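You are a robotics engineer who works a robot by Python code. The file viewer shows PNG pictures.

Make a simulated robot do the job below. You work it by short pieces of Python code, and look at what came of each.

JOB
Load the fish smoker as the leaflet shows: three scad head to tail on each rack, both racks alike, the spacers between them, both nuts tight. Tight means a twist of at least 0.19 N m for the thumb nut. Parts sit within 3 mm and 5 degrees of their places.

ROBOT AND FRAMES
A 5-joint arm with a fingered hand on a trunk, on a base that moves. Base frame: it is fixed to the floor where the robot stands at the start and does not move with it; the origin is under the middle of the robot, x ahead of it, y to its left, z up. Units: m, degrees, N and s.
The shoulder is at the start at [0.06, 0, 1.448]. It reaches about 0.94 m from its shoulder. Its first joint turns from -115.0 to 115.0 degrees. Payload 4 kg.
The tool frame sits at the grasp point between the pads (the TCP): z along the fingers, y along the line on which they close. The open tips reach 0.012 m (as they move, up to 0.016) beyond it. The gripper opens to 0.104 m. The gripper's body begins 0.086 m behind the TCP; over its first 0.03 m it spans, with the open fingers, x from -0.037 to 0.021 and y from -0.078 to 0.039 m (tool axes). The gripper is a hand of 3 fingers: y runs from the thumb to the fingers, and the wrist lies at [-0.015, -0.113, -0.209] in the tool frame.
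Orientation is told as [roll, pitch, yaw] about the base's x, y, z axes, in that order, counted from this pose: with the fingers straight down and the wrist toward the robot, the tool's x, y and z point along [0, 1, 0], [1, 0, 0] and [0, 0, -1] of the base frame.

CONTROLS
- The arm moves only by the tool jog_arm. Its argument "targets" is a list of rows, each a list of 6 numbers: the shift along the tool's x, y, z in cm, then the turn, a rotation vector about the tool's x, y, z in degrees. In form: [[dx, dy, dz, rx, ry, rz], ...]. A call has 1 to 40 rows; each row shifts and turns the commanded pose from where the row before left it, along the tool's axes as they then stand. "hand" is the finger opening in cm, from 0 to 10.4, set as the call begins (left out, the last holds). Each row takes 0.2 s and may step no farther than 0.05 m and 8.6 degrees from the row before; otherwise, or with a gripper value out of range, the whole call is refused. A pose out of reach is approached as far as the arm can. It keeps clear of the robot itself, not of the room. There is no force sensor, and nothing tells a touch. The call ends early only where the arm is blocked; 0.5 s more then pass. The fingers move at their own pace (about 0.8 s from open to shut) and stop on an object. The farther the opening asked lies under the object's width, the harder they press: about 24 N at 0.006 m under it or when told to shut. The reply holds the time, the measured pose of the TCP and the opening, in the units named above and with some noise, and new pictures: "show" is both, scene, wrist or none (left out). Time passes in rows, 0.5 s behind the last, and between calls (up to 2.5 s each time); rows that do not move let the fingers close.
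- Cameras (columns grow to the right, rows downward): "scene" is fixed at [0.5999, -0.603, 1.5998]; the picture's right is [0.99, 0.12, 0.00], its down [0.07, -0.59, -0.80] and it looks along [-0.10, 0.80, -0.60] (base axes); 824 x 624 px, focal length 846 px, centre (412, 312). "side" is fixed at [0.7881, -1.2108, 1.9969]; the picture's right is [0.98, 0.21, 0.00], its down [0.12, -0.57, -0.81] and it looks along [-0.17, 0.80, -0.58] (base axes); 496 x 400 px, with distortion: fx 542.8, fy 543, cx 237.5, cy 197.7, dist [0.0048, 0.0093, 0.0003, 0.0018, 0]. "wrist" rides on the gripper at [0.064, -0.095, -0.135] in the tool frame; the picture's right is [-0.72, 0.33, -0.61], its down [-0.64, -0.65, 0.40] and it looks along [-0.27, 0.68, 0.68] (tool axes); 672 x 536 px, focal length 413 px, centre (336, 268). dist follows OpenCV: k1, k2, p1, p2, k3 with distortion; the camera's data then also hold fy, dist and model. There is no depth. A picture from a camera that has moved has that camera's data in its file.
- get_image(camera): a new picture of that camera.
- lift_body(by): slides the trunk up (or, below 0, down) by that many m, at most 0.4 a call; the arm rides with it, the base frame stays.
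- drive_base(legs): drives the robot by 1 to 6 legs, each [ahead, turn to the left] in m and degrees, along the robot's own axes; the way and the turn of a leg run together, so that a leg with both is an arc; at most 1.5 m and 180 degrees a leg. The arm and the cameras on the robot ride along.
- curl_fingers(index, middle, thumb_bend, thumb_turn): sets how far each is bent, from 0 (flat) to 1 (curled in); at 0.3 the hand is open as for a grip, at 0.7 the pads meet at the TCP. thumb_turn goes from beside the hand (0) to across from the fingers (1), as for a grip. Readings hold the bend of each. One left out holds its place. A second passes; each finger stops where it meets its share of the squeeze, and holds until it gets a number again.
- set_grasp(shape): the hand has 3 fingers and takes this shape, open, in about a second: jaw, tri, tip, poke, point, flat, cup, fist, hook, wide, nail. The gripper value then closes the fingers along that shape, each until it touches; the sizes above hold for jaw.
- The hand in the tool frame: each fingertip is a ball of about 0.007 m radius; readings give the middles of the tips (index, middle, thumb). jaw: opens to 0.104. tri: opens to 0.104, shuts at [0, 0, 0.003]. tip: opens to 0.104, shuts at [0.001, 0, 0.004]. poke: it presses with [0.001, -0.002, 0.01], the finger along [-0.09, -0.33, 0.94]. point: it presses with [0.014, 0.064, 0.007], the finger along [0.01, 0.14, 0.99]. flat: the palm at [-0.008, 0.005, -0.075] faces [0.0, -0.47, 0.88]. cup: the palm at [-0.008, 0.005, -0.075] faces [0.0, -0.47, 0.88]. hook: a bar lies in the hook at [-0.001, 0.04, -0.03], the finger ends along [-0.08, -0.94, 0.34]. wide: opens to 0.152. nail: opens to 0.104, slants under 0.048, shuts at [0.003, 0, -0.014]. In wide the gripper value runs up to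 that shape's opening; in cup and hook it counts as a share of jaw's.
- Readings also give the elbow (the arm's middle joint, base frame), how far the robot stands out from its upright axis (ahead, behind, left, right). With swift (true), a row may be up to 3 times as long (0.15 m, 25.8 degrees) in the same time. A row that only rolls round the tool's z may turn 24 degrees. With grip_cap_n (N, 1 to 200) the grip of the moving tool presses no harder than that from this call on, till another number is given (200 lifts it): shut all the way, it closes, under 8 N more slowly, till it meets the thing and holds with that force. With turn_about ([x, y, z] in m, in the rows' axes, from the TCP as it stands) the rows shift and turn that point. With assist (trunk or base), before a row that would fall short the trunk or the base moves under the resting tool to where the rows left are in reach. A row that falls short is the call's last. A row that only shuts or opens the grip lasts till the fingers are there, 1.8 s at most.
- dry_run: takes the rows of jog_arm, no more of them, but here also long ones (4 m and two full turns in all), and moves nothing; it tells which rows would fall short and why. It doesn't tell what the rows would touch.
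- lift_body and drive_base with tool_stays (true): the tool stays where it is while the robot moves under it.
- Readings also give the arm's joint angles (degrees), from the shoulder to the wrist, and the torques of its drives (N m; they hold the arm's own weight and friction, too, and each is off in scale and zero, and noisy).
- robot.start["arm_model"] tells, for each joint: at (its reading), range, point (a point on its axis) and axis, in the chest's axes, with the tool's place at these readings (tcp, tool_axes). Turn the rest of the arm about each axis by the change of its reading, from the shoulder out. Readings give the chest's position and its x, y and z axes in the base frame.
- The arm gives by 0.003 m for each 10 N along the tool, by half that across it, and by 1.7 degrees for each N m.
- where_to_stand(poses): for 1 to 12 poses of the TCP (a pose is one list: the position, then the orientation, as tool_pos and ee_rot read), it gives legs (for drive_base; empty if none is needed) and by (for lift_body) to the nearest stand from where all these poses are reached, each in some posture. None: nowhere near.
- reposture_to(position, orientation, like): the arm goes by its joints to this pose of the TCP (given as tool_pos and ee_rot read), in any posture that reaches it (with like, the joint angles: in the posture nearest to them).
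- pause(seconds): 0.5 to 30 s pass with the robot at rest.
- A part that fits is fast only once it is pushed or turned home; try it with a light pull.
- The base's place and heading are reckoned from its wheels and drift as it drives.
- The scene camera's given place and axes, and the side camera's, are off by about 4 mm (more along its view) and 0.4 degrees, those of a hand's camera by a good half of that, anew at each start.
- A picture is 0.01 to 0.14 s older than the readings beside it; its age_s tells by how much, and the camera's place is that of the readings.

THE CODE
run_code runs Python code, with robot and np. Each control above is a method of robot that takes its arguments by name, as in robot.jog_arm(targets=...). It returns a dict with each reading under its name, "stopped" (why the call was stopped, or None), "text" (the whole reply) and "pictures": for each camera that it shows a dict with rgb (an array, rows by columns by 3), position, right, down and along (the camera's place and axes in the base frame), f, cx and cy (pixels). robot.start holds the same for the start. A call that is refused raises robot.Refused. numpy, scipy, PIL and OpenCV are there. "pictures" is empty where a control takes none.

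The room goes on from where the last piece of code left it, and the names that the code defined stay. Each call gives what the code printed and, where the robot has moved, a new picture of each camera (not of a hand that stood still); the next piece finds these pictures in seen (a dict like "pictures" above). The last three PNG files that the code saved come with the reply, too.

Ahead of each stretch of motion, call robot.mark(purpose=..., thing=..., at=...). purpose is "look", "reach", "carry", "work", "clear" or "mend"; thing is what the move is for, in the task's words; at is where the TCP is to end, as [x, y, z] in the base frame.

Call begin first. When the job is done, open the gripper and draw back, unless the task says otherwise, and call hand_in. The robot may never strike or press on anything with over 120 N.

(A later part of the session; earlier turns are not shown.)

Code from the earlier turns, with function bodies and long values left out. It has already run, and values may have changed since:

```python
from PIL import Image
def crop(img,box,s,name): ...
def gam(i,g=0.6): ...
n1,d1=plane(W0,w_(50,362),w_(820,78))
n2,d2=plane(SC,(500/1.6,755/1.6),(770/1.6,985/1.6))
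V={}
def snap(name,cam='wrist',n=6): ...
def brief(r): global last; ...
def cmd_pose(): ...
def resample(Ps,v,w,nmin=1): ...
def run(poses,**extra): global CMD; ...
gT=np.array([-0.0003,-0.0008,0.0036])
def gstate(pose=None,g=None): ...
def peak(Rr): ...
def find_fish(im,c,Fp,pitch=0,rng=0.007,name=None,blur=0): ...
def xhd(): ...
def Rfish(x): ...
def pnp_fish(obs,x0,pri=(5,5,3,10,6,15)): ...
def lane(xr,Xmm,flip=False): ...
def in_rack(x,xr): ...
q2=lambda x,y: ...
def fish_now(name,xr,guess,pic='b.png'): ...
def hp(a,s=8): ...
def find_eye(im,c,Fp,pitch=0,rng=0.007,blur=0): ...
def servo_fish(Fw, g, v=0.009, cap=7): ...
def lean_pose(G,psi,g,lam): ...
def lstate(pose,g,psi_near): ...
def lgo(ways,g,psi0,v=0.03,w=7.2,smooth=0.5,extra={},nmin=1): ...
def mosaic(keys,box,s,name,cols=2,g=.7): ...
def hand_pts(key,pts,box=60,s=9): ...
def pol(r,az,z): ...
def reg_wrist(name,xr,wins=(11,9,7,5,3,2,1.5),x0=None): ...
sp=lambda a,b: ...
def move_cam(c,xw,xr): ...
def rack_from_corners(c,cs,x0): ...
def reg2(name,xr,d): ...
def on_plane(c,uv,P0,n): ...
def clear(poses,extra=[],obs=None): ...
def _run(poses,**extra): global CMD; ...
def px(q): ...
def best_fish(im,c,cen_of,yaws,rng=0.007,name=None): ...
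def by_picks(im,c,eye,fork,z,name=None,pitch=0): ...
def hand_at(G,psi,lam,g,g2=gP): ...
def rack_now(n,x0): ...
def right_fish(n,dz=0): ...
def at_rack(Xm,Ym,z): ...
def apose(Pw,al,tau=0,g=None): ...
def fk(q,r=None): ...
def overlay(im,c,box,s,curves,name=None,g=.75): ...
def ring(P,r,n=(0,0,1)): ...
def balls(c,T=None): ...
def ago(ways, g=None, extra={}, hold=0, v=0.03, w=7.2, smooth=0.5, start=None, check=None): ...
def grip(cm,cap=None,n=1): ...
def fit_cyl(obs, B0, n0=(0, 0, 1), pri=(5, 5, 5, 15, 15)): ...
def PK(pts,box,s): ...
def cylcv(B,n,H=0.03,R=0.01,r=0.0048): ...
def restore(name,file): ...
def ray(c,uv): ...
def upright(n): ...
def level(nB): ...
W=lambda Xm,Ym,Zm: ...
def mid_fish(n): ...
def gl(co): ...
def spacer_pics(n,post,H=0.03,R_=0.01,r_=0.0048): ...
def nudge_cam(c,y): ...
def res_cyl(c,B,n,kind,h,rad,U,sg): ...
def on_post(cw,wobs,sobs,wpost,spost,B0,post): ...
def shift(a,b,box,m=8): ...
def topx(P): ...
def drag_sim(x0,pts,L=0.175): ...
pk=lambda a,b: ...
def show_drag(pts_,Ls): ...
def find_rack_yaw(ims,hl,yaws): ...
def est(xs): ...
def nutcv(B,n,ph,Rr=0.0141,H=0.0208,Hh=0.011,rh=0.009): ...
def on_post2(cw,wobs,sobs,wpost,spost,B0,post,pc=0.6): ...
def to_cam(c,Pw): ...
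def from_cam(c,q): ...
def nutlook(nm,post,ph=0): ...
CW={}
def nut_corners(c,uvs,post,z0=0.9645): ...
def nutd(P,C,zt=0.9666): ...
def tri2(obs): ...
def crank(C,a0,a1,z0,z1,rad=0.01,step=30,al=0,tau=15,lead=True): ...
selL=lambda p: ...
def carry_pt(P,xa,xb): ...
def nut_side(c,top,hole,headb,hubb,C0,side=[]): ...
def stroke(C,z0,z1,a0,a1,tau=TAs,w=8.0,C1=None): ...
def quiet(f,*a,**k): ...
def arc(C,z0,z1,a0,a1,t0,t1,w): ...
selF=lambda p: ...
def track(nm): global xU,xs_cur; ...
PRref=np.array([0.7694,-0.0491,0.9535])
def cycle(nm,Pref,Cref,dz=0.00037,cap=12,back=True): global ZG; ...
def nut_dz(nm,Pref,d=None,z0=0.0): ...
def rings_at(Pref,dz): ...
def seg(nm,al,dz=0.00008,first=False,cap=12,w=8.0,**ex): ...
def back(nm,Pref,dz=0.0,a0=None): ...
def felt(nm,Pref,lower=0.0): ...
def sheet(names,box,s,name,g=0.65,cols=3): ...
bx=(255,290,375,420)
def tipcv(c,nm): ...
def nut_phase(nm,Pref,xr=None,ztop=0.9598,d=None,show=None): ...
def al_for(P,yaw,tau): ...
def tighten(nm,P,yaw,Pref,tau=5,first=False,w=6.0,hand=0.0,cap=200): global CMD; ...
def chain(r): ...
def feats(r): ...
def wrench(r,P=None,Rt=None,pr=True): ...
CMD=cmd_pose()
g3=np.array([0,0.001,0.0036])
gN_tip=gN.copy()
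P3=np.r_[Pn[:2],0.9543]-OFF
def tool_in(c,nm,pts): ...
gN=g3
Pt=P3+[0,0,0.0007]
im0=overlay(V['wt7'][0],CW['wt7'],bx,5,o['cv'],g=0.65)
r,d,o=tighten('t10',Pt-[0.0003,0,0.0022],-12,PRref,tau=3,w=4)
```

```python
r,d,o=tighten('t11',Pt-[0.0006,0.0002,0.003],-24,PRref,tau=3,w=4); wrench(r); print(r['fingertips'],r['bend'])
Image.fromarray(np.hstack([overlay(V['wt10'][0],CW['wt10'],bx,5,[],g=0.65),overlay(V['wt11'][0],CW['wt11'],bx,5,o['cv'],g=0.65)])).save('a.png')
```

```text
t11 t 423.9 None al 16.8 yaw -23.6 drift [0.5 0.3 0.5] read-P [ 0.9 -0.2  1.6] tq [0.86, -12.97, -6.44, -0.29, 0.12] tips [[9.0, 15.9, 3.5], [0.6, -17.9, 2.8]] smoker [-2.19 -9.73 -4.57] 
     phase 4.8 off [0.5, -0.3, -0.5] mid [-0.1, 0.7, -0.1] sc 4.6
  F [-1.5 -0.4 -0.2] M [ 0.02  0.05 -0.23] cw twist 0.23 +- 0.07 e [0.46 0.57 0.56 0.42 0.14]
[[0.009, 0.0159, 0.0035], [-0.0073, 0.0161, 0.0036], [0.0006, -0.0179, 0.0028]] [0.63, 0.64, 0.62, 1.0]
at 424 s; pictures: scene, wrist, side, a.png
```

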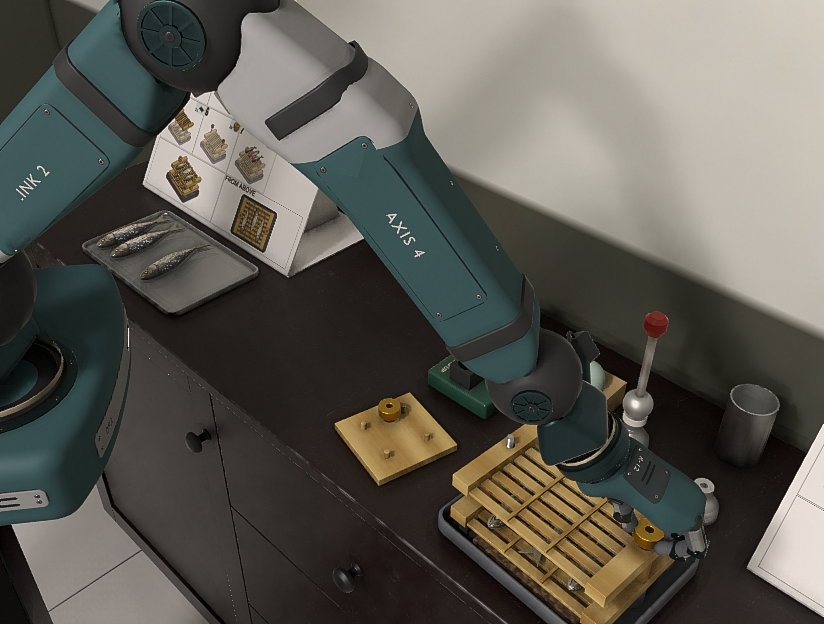

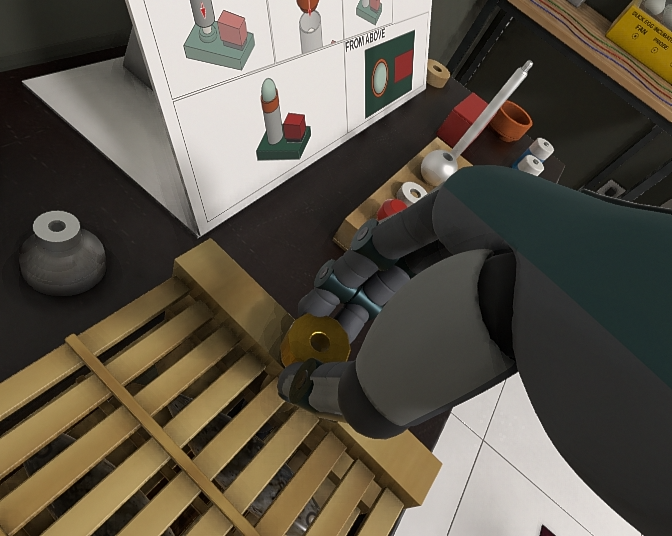

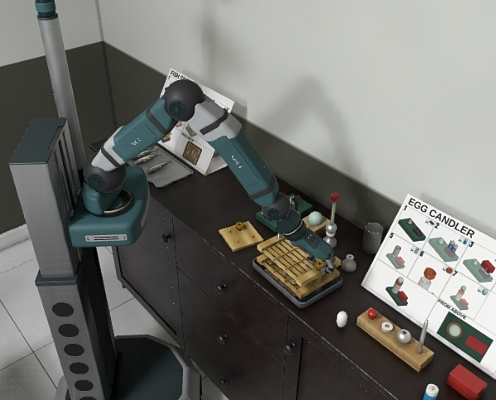

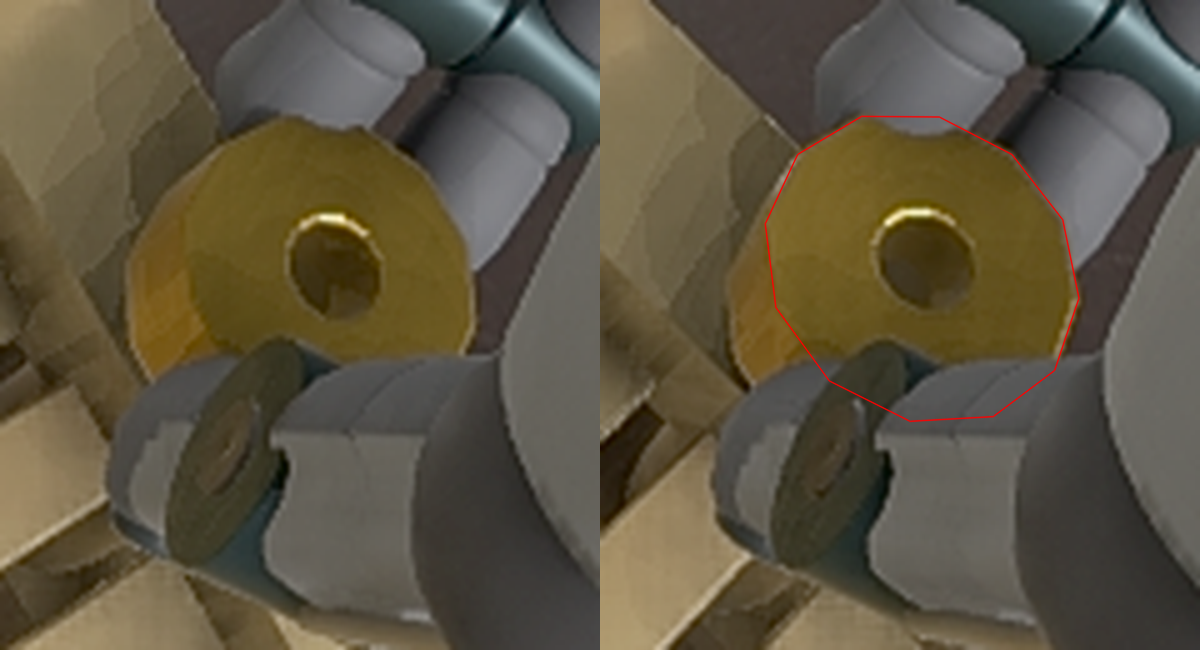

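```python
def reopen(nm,P,Pref,al=-13,tau=3,hand=3.5):
    global CMD
    CMD=cmd_pose(); s=gstate(CMD,gN)
    D=[apose(s[:3]+(P-s[:3])*min(1,2.0*t),s[5]+(al-s[5])*t,s[4]+(tau-s[4])*t,gN) for t in np.linspace(0,1,40)]
    r=quiet(run,[CMD]+resample(D,0.03,7.6,2),hand=hand,grip_cap_n=200); d=track(nm); snap('w'+nm,n=4); o=nut_phase('w'+nm,Pref)
    print(nm,'t',r['time_s'],'smoker',d,{k:v for k,v in o.items() if k!='cv'}); wrench(r); return o
o=reopen('t12',Pt,PRref)
r,d,o=tighten('t13',Pt-[0,0,0.0008],2,PRref,tau=3,w=4.5,first=True); wrench(r)
Image.fromarray(np.hstack([overlay(V['wt12'][0],CW['wt12'],bx,5,[],g=0.65),overlay(V['wt13'][0],CW['wt13'],bx,5,o['cv'],g=0.65)])).save('a.png')
```

```text
t12 t 426.8 smoker [-2.17 -9.73 -4.59] {'ph': np.float64(4.6), 'off': [0.3, -0.1, -0.2], 'sc': np.float64(9.46), 'mid': [-0.9, -0.7, 2.8]}
  F [ 0.3  0.5 -0.5] M [-0.01  0.04 -0.02] cw twist 0.02 +- 0.07 e [-0.31  0.36 -0.19  0.06  0.03]
t13 t 428.8 None al -1.4 yaw 2.2 drift [-0.4 -0.2  1. ] read-P [-0.3  1.1  1. ] tq [1.95, -13.83, -7.42, -0.86, 0.01] tips [[8.6, 15.5, 3.7], [-3.7, -17.4, 2.0]] smoker [-2.19 -9.71 -4.57] 
     phase 3.7 off [0.5, -0.3, -0.5] mid [-0.5, 2.1, 1.8] sc 4.24
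  F [ 1.1 -2.3 -0.8] M [ 0.   -0.05 -0.11] cw twist 0.11 +- 0.06 e [ 1.55  0.03 -0.04 -0.25  0.01]
at 429 s; pictures: scene, wrist, side, a.png
```

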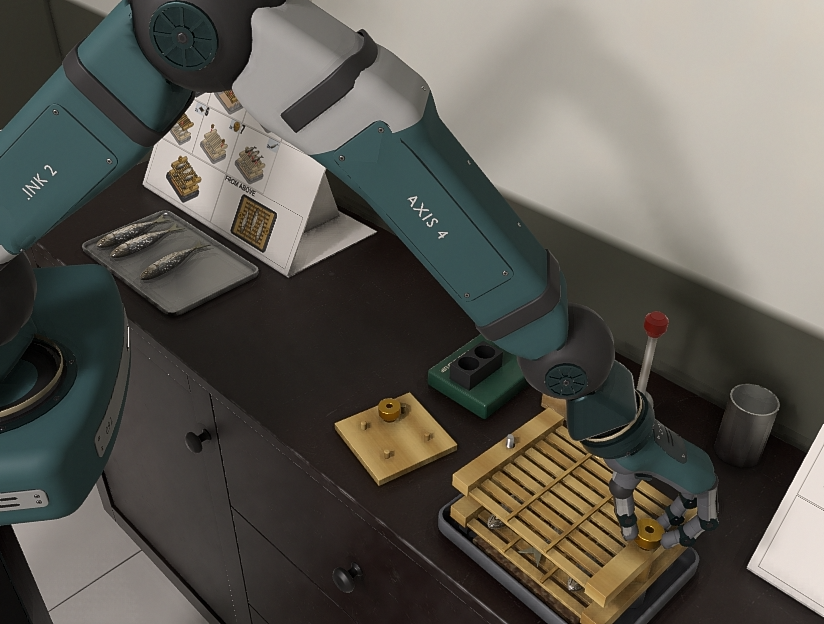

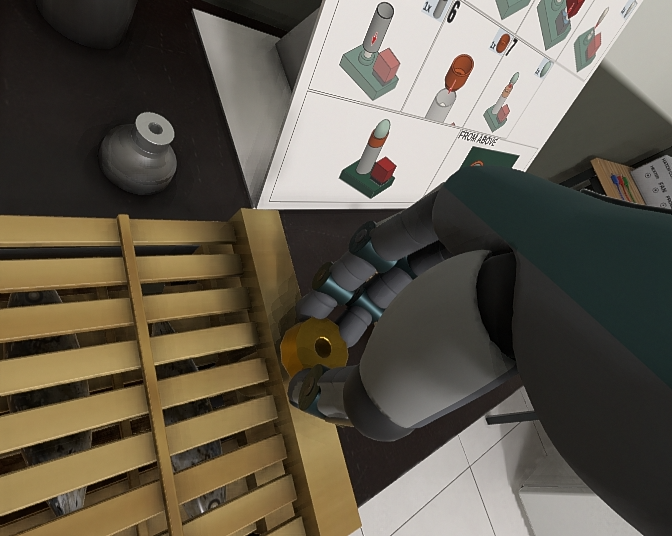

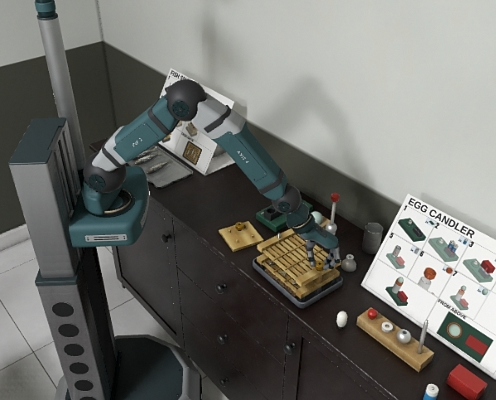

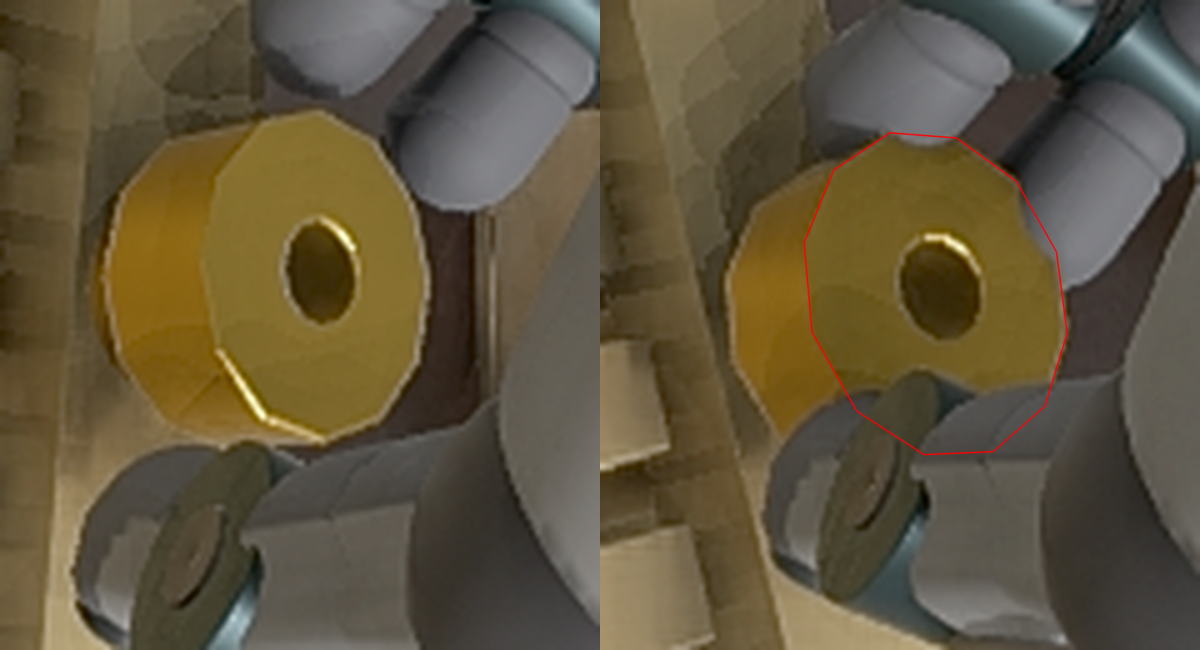

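```python
r,d,o=tighten('t14',Pt-[0,0,0.0018],-10,PRref,tau=3,w=4); wrench(r)
Image.fromarray(np.hstack([overlay(V['wt13'][0],CW['wt13'],bx,5,[],g=0.65),overlay(V['wt14'][0],CW['wt14'],bx,5,o['cv'],g=0.65)])).save('a.png')
```

```text
t14 t 430.1 None al 6.5 yaw -9.8 drift [-0.   0.3  0.8] read-P [1.7 1.7 1.9] tq [2.93, -12.38, -6.14, -0.37, 0.15] tips [[8.6, 15.5, 3.7], [-3.4, -17.7, 2.4]] smoker [-2.18 -9.68 -4.56] 
     phase 27.6 off [0.3, -0.1, -0.2] mid [-0.2, 1.4, 1.8] sc 4.48
  F [-0.4 -3.5 -2.4] M [-0.01 -0.03 -0.38] cw twist 0.38 +- 0.06 e [2.53 1.41 1.15 0.27 0.16]
at 430 s; pictures: scene, wrist, side, a.png
```

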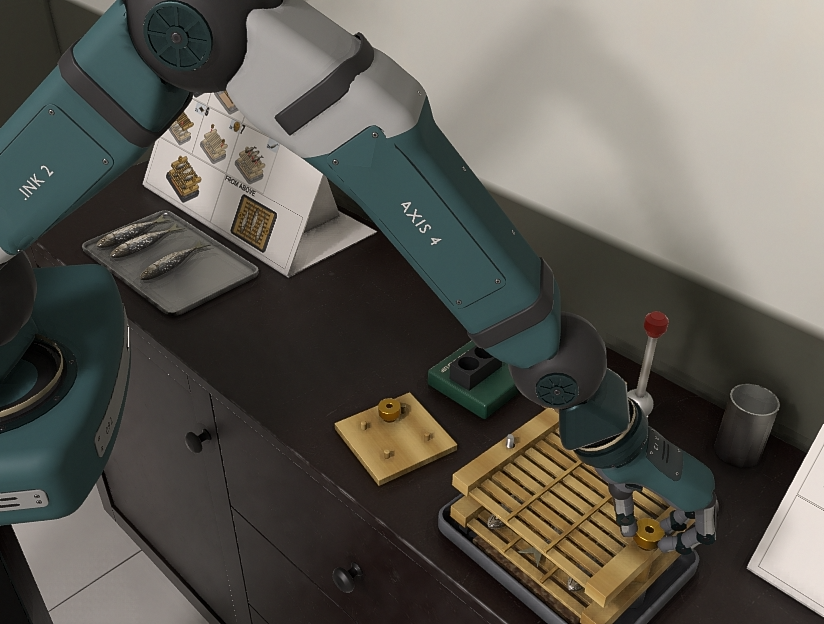

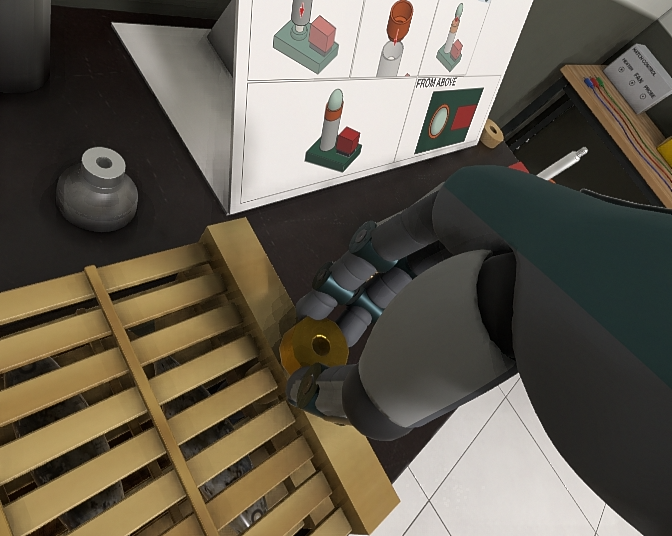

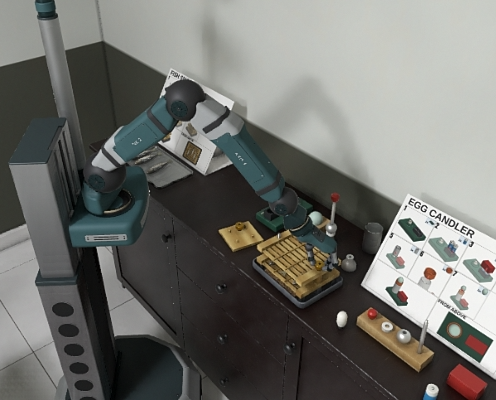

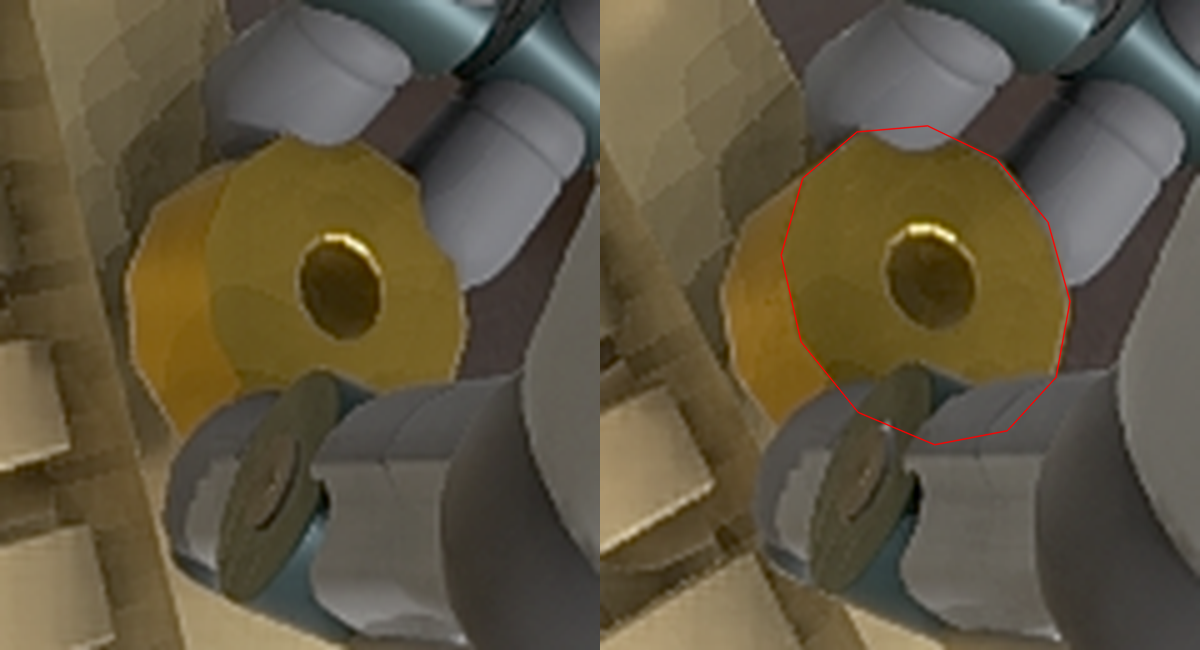

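```python
for i in range(2):
    r=robot.pause(seconds=0.5); last=r; print(r['joint torques']); wrench(r)
```

```text
[1.78, -12.91, -0.59, -5.88, 0.04, -0.44, 0.15]
  F [-0.9 -1.8 -1.6] M [-0.02 -0.09 -0.32] cw twist 0.32 +- 0.06 e [1.38 0.87 1.41 0.2  0.16]
[1.72, -12.64, -0.51, -6.03, 0.02, -0.35, 0.12]
  F [-0.8 -1.7 -1.9] M [-0.01 -0.05 -0.28] cw twist 0.28 +- 0.06 e [1.32 1.15 1.26 0.29 0.13]
at 431 s; pictures: scene, wrist, side
```

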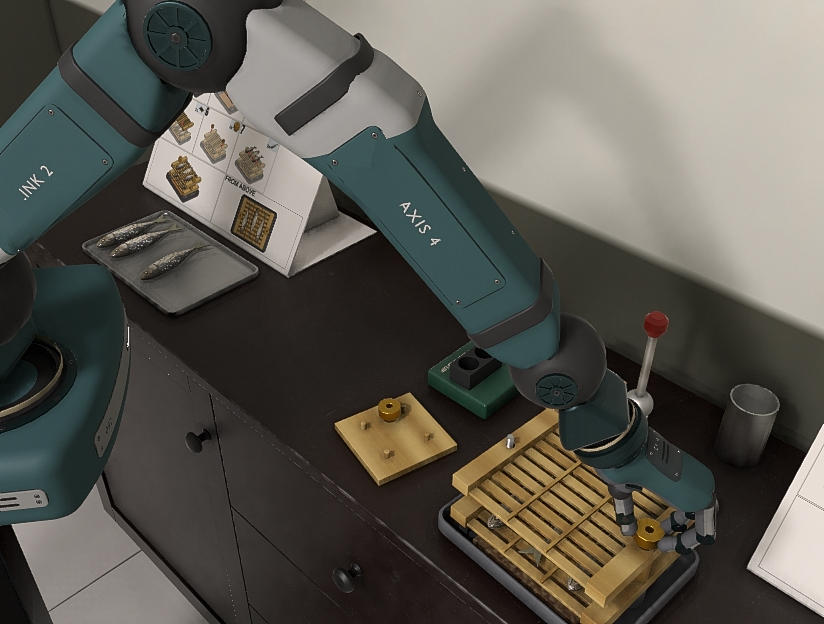

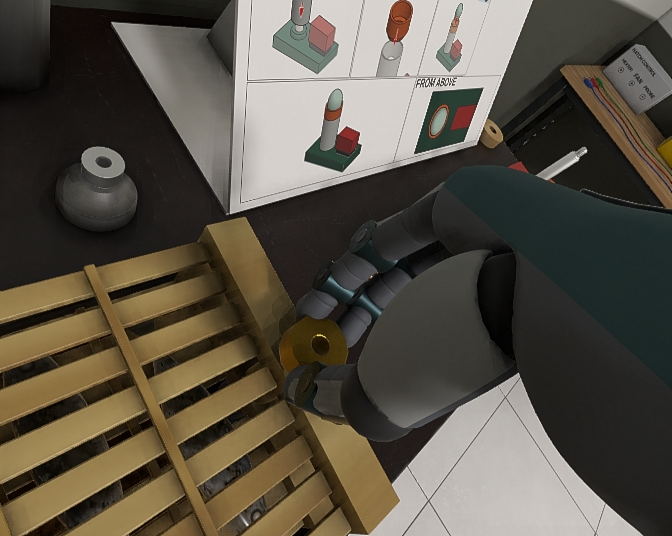

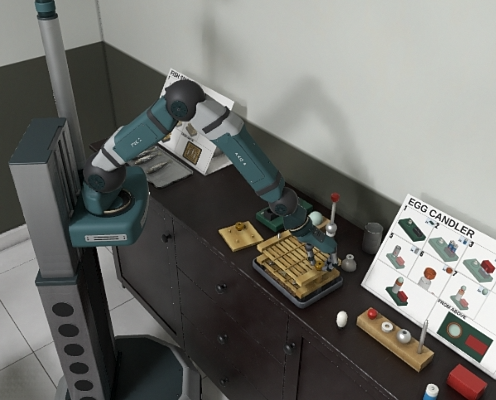

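```python
Pt2=Pt+[0.0004,0.0002,-0.0024]
o=reopen('t15',Pt2,PRref,al=-14)
```

```text
t15 t 434.2 smoker [-2.18 -9.68 -4.57] {'ph': np.float64(22.6), 'off': [0.8, 0.0, -0.7], 'sc': np.float64(9.62), 'mid': [-1.0, 0.4, -1.3]}
  F [ 0.8  0.1 -0.9] M [ 0.   -0.01  0.01] cw twist -0.01 +- 0.07 e [-0.04  0.29 -0.01 -0.1  -0.  ]
at 434 s; pictures: scene, wrist, side
```

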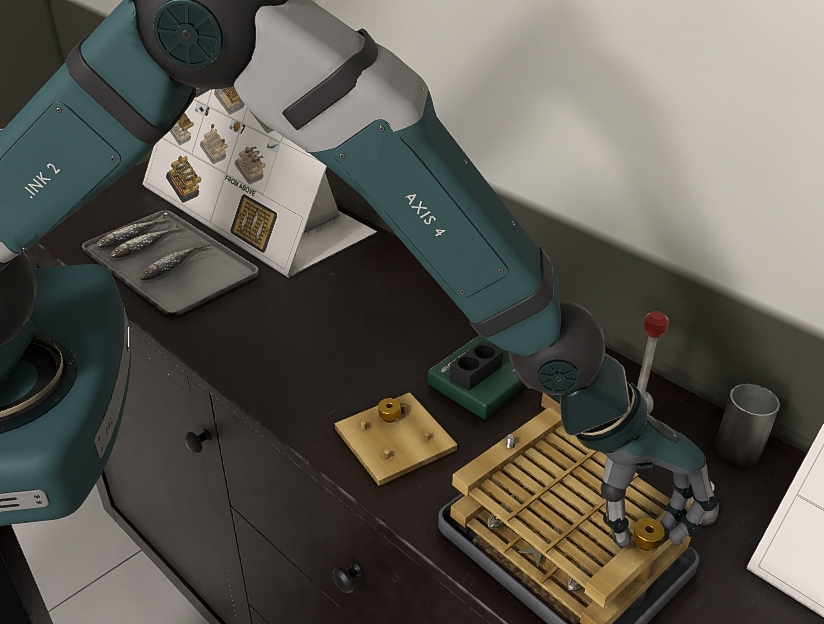

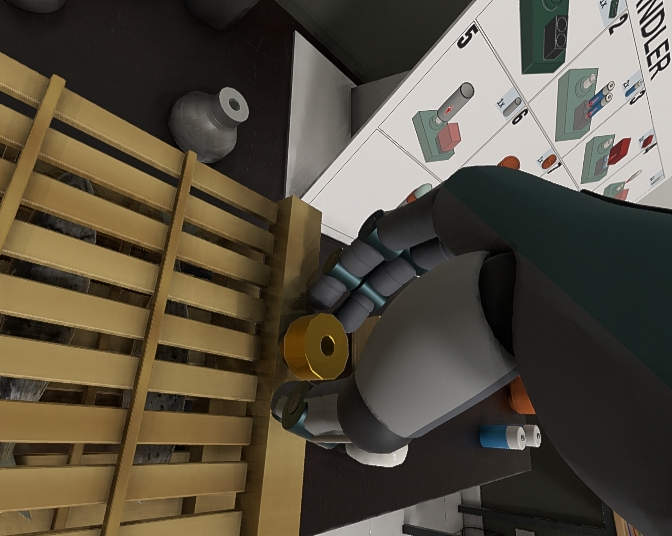

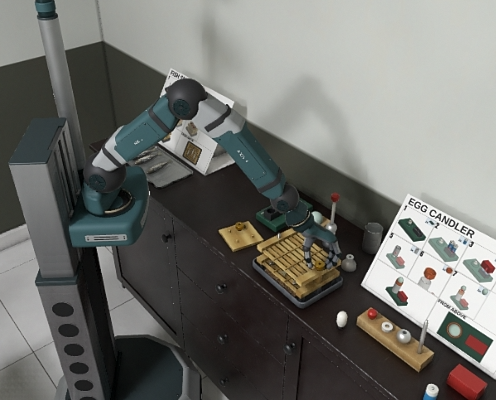

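```python
Pt3=Pt2+[0.0003,-0.0002,0.0011]
CMD=cmd_pose(); quiet(run,[apose(Pt3,-14,3,gN)])
r,d,o=tighten('t16',Pt3-[0,0,0.0005],-4,PRref,tau=3,w=4.5,first=True); W=wrench(r); ims=[overlay(V['wt16'][0],CW['wt16'],bx,5,o['cv'],g=0.65)]
if abs(d[2]+4.57)<0.4 and np.hypot(*o['mid'][:2])<3.5:
    r,d,o=tighten('t17',Pt3-[0,0,0.0015],-16,PRref,tau=3,w=4); W=wrench(r); ims.append(overlay(V['wt17'][0],CW['wt17'],bx,5,o['cv'],g=0.65))
Image.fromarray(np.hstack(ims)).save('a.png')
```

```text
t16 t 437.6 None al 2.5 yaw -3.9 drift [ 0.  -0.   0.5] read-P [-0.4  1.3 -0.7] tq [0.94, -14.17, -8.07, -1.04, 0.14] tips [[9.1, 15.1, 2.3], [-1.9, -17.9, 1.5]] smoker [-2.22 -9.66 -4.52] 
     phase 22.1 off [0.3, -0.1, -0.1] mid [0.0, 1.7, -1.0] sc 5.53
  F [ 2.  -0.6 -0.4] M [-0.   -0.01 -0.17] cw twist 0.17 +- 0.06 e [ 0.54 -0.3  -0.75 -0.42  0.15]
t17 t 438.8 None al 10.7 yaw -15.7 drift [-0.4 -0.2  0.5] read-P [-0.6  0.7  0.4] tq [-0.06, -13.81, -7.24, -0.66, 0.24] tips [[8.9, 14.0, 3.7], [-0.8, -18.3, 1.8]] smoker [-2.17 -9.64 -4.54] 
     phase 18.2 off [0.4, -0.3, -0.3] mid [0.6, 2.2, -0.8] sc 4.6
  F [-0.   1.2  0.2] M [ 0.    0.01 -0.26] cw twist 0.26 +- 0.07 e [-0.46 -0.07 -0.06  0.01  0.25]
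at 439 s; pictures: scene, wrist, side, a.png
```

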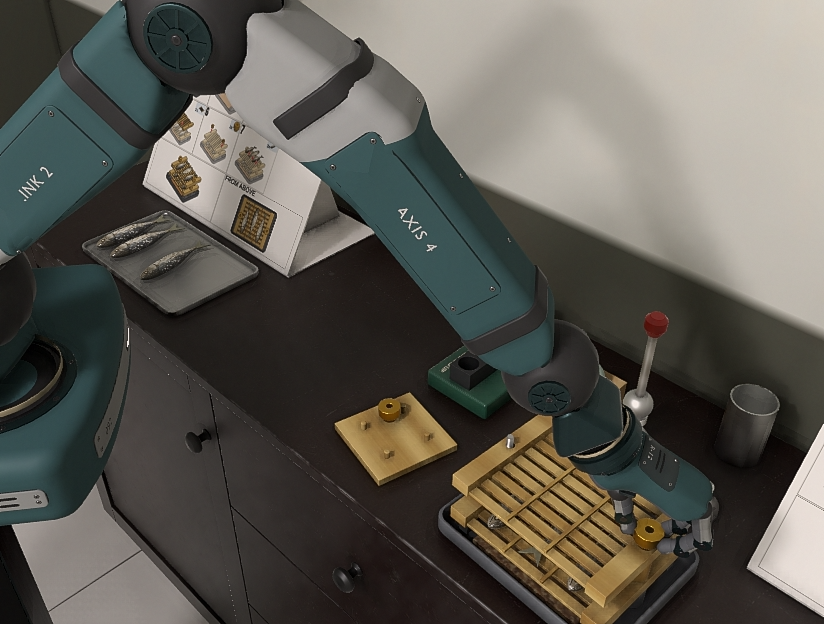

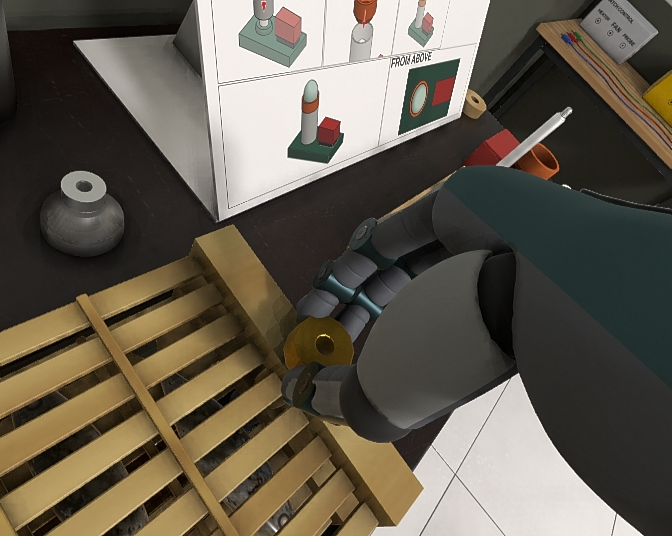

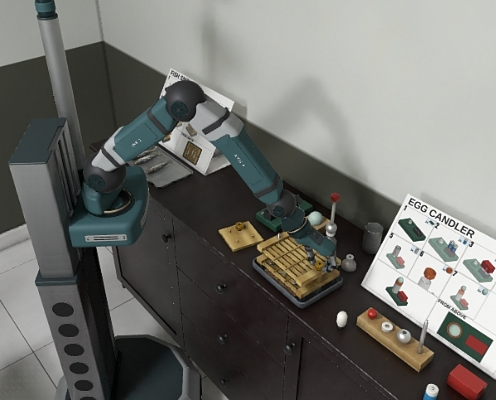

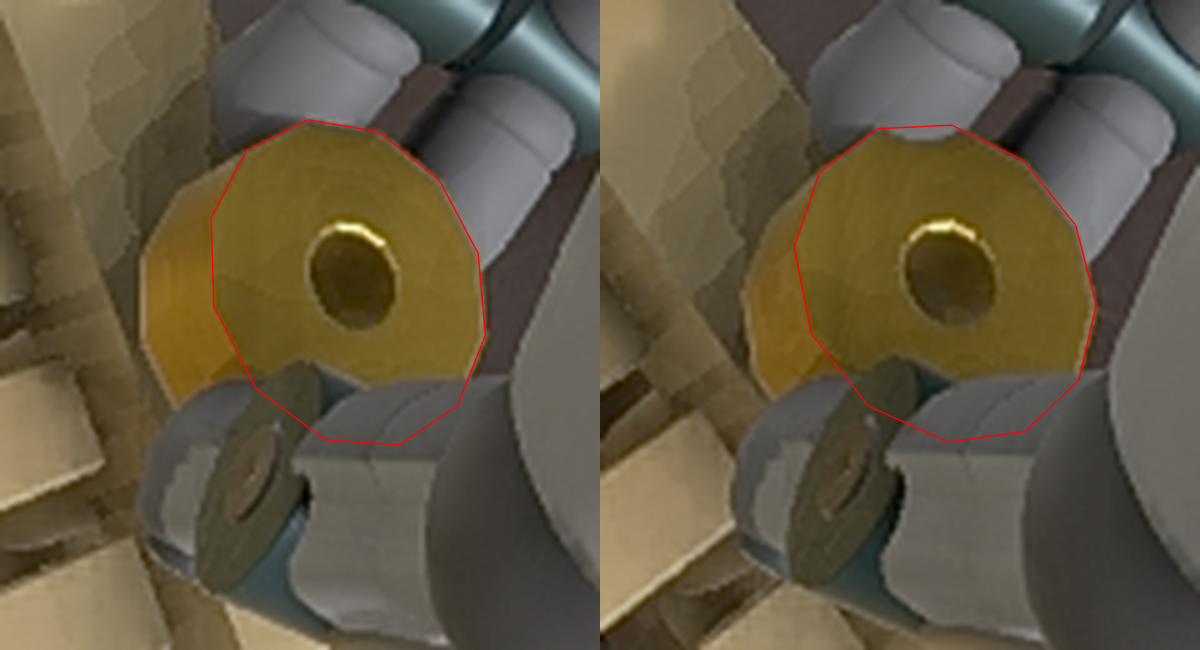

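```python
r,d,o=tighten('t18',Pt3-[0.0003,0.0004,0.0024],-27,PRref,tau=3,w=4); W=wrench(r)
Image.fromarray(np.hstack([ims[1],overlay(V['wt18'][0],CW['wt18'],bx,5,o['cv'],g=0.65)])).save('a.png')
```

```text
t18 t 440.1 None al 19.3 yaw -26.5 drift [0.5 0.5 1.3] read-P [0.1 1.5 1.6] tq [-0.1, -12.39, -4.45, 0.02, 0.27] tips [[9.3, 15.3, 2.9], [-0.8, -18.3, 1.8]] smoker [-2.21 -9.66 -4.56] 
     phase 8.8 off [0.6, -0.4, -0.5] mid [0.4, 2.0, -1.0] sc 5.07
  F [-4.   1.6 -0.5] M [-0.03 -0.07 -0.5 ] cw twist 0.5 +- 0.08 e [-0.5   1.11  2.46  0.75  0.29]
at 440 s; pictures: scene, wrist, side, a.png
```

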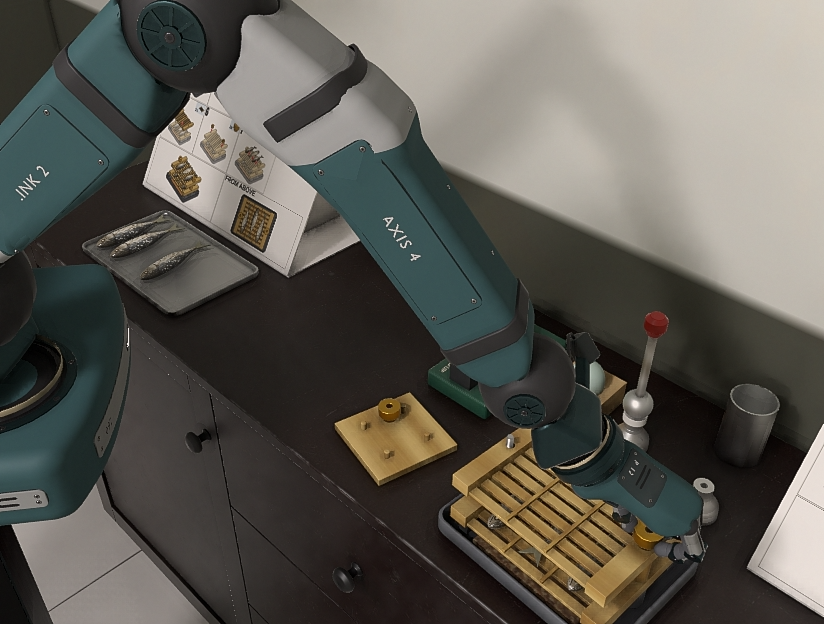

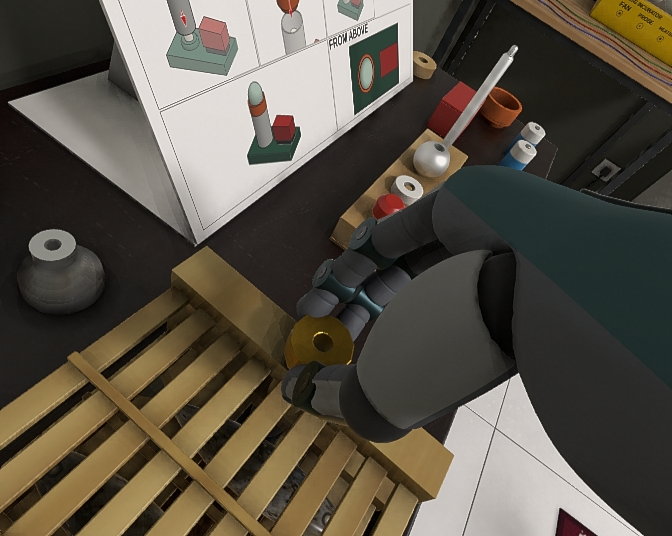

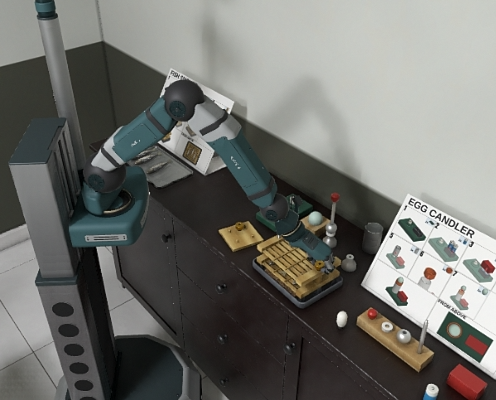

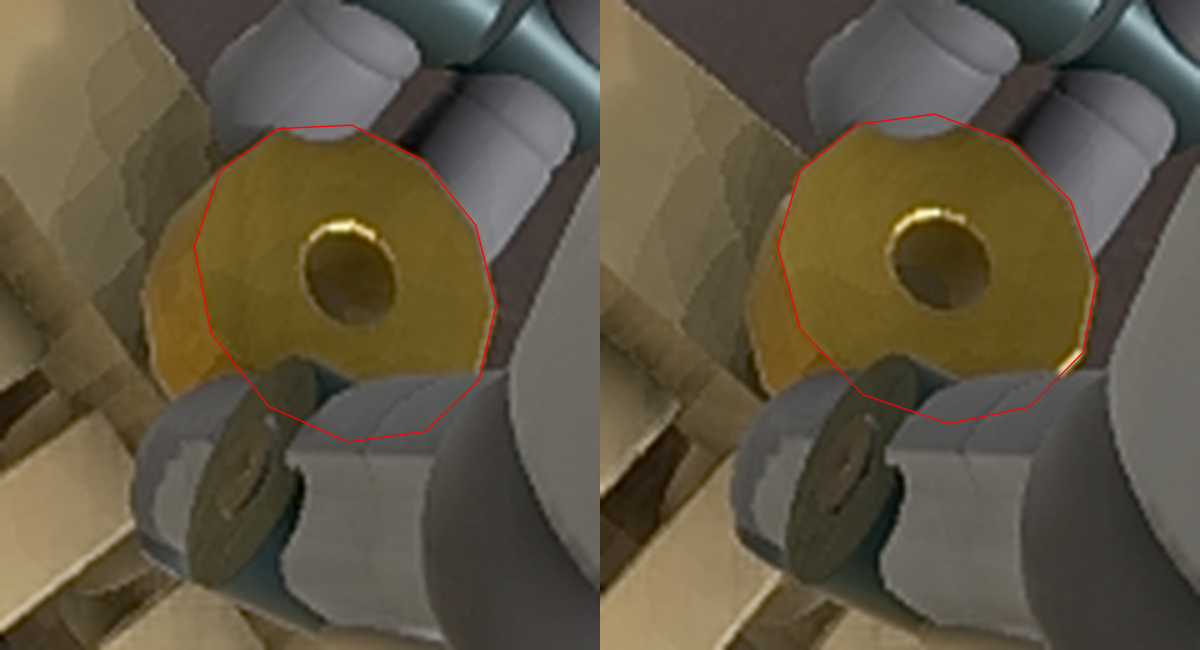

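```python
CMD=cmd_pose(); s=gstate(CMD,gN)
robot.mark(purpose='clear',thing='right thumb nut',at=list(map(float,CMD[0]+[-0.01,0.01,0.035])))
r=quiet(run,[CMD],hand=3.7,grip_cap_n=200)
r=ago([[s[0],s[1],s[2]+0.018,s[5],3],[s[0]-0.012,s[1]+0.01,s[2]+0.04,18,1]],g=gN,v=0.02)
r=robot.set_grasp(shape='tip'); brief(r); gN=gN_tip
d=track('t19'); snap('wt19'); print(d)
for k in ['w85','w86','w87','w88','w89']: print(k,gstate(V[k][2],gT).round(4),V[k][3]['width'],V[k][3]['time_s'])
print(n1,n2)
crop(gam(V['st19'][0],0.6),(325,380,470,495),8,'a.png'); crop(gam(V['w87'][0],0.6),(200,250,420,470),5,'b.png')
```

```text
t 442.4 stopped None pos [0.749, -0.0553, 0.9969] rot [18.1, 1.1, -23.8] q [16.6, 32.9, 0.0, 110.6, 0.0, -3.2, 29.2] tq [-0.12, -12.71, -0.73, -7.07, 0.07, -0.62, 0.05]
  bend [0.56, 0.56, 0.57, 1.0] xhd [[9.2, 18.2, 18.9], [-8.9, 18.2, 18.4], [-0.1, -22.0, -13.3]]
  gstate [  0.7503  -0.0547   0.9935 -23.8      1.1     18.1   ] want [  0.7498  -0.0532   0.9939 -23.5159   1.      18.    ] w 0.0363
t 443.3 stopped None pos [0.749, -0.0549, 0.9969] rot [18.1, 1.1, -23.8] q [16.5, 32.9, 0.0, 110.5, 0.0, -3.1, 29.2] tq [0.54, -12.44, -0.98, -7.08, 0.08, -0.74, -0.01]
  bend [0.31, 0.92, 0.35, 0.98] xhd [[1.2, 44.9, 36.7], [-8.8, 23.8, -38.2], [0.1, -47.5, -33.0]]
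[-2.18 -9.68 -4.59]
w85 [  0.7679  -0.0539   0.9607 -37.7      8.      26.8   ] 0.0145 227.6
w86 [  0.767   -0.0539   0.9393 -36.4      8.1     25.9   ] 0.0146 229.1
w87 [ 0.4993  0.1048  0.8909  3.9     1.1    15.    ] 0.0391 234.5
w88 [ 0.5002  0.1037  0.8731  4.      1.1    15.    ] 0.0259 236.6
w89 [  0.7637  -0.0569   0.9758 -20.3      0.9     15.    ] 0.0249 240.5
[-0.5231 -0.6817 -0.5115] [-0.5543 -0.6885 -0.4676]
at 448 s; pictures: scene, wrist, side, a.png, b.png
```

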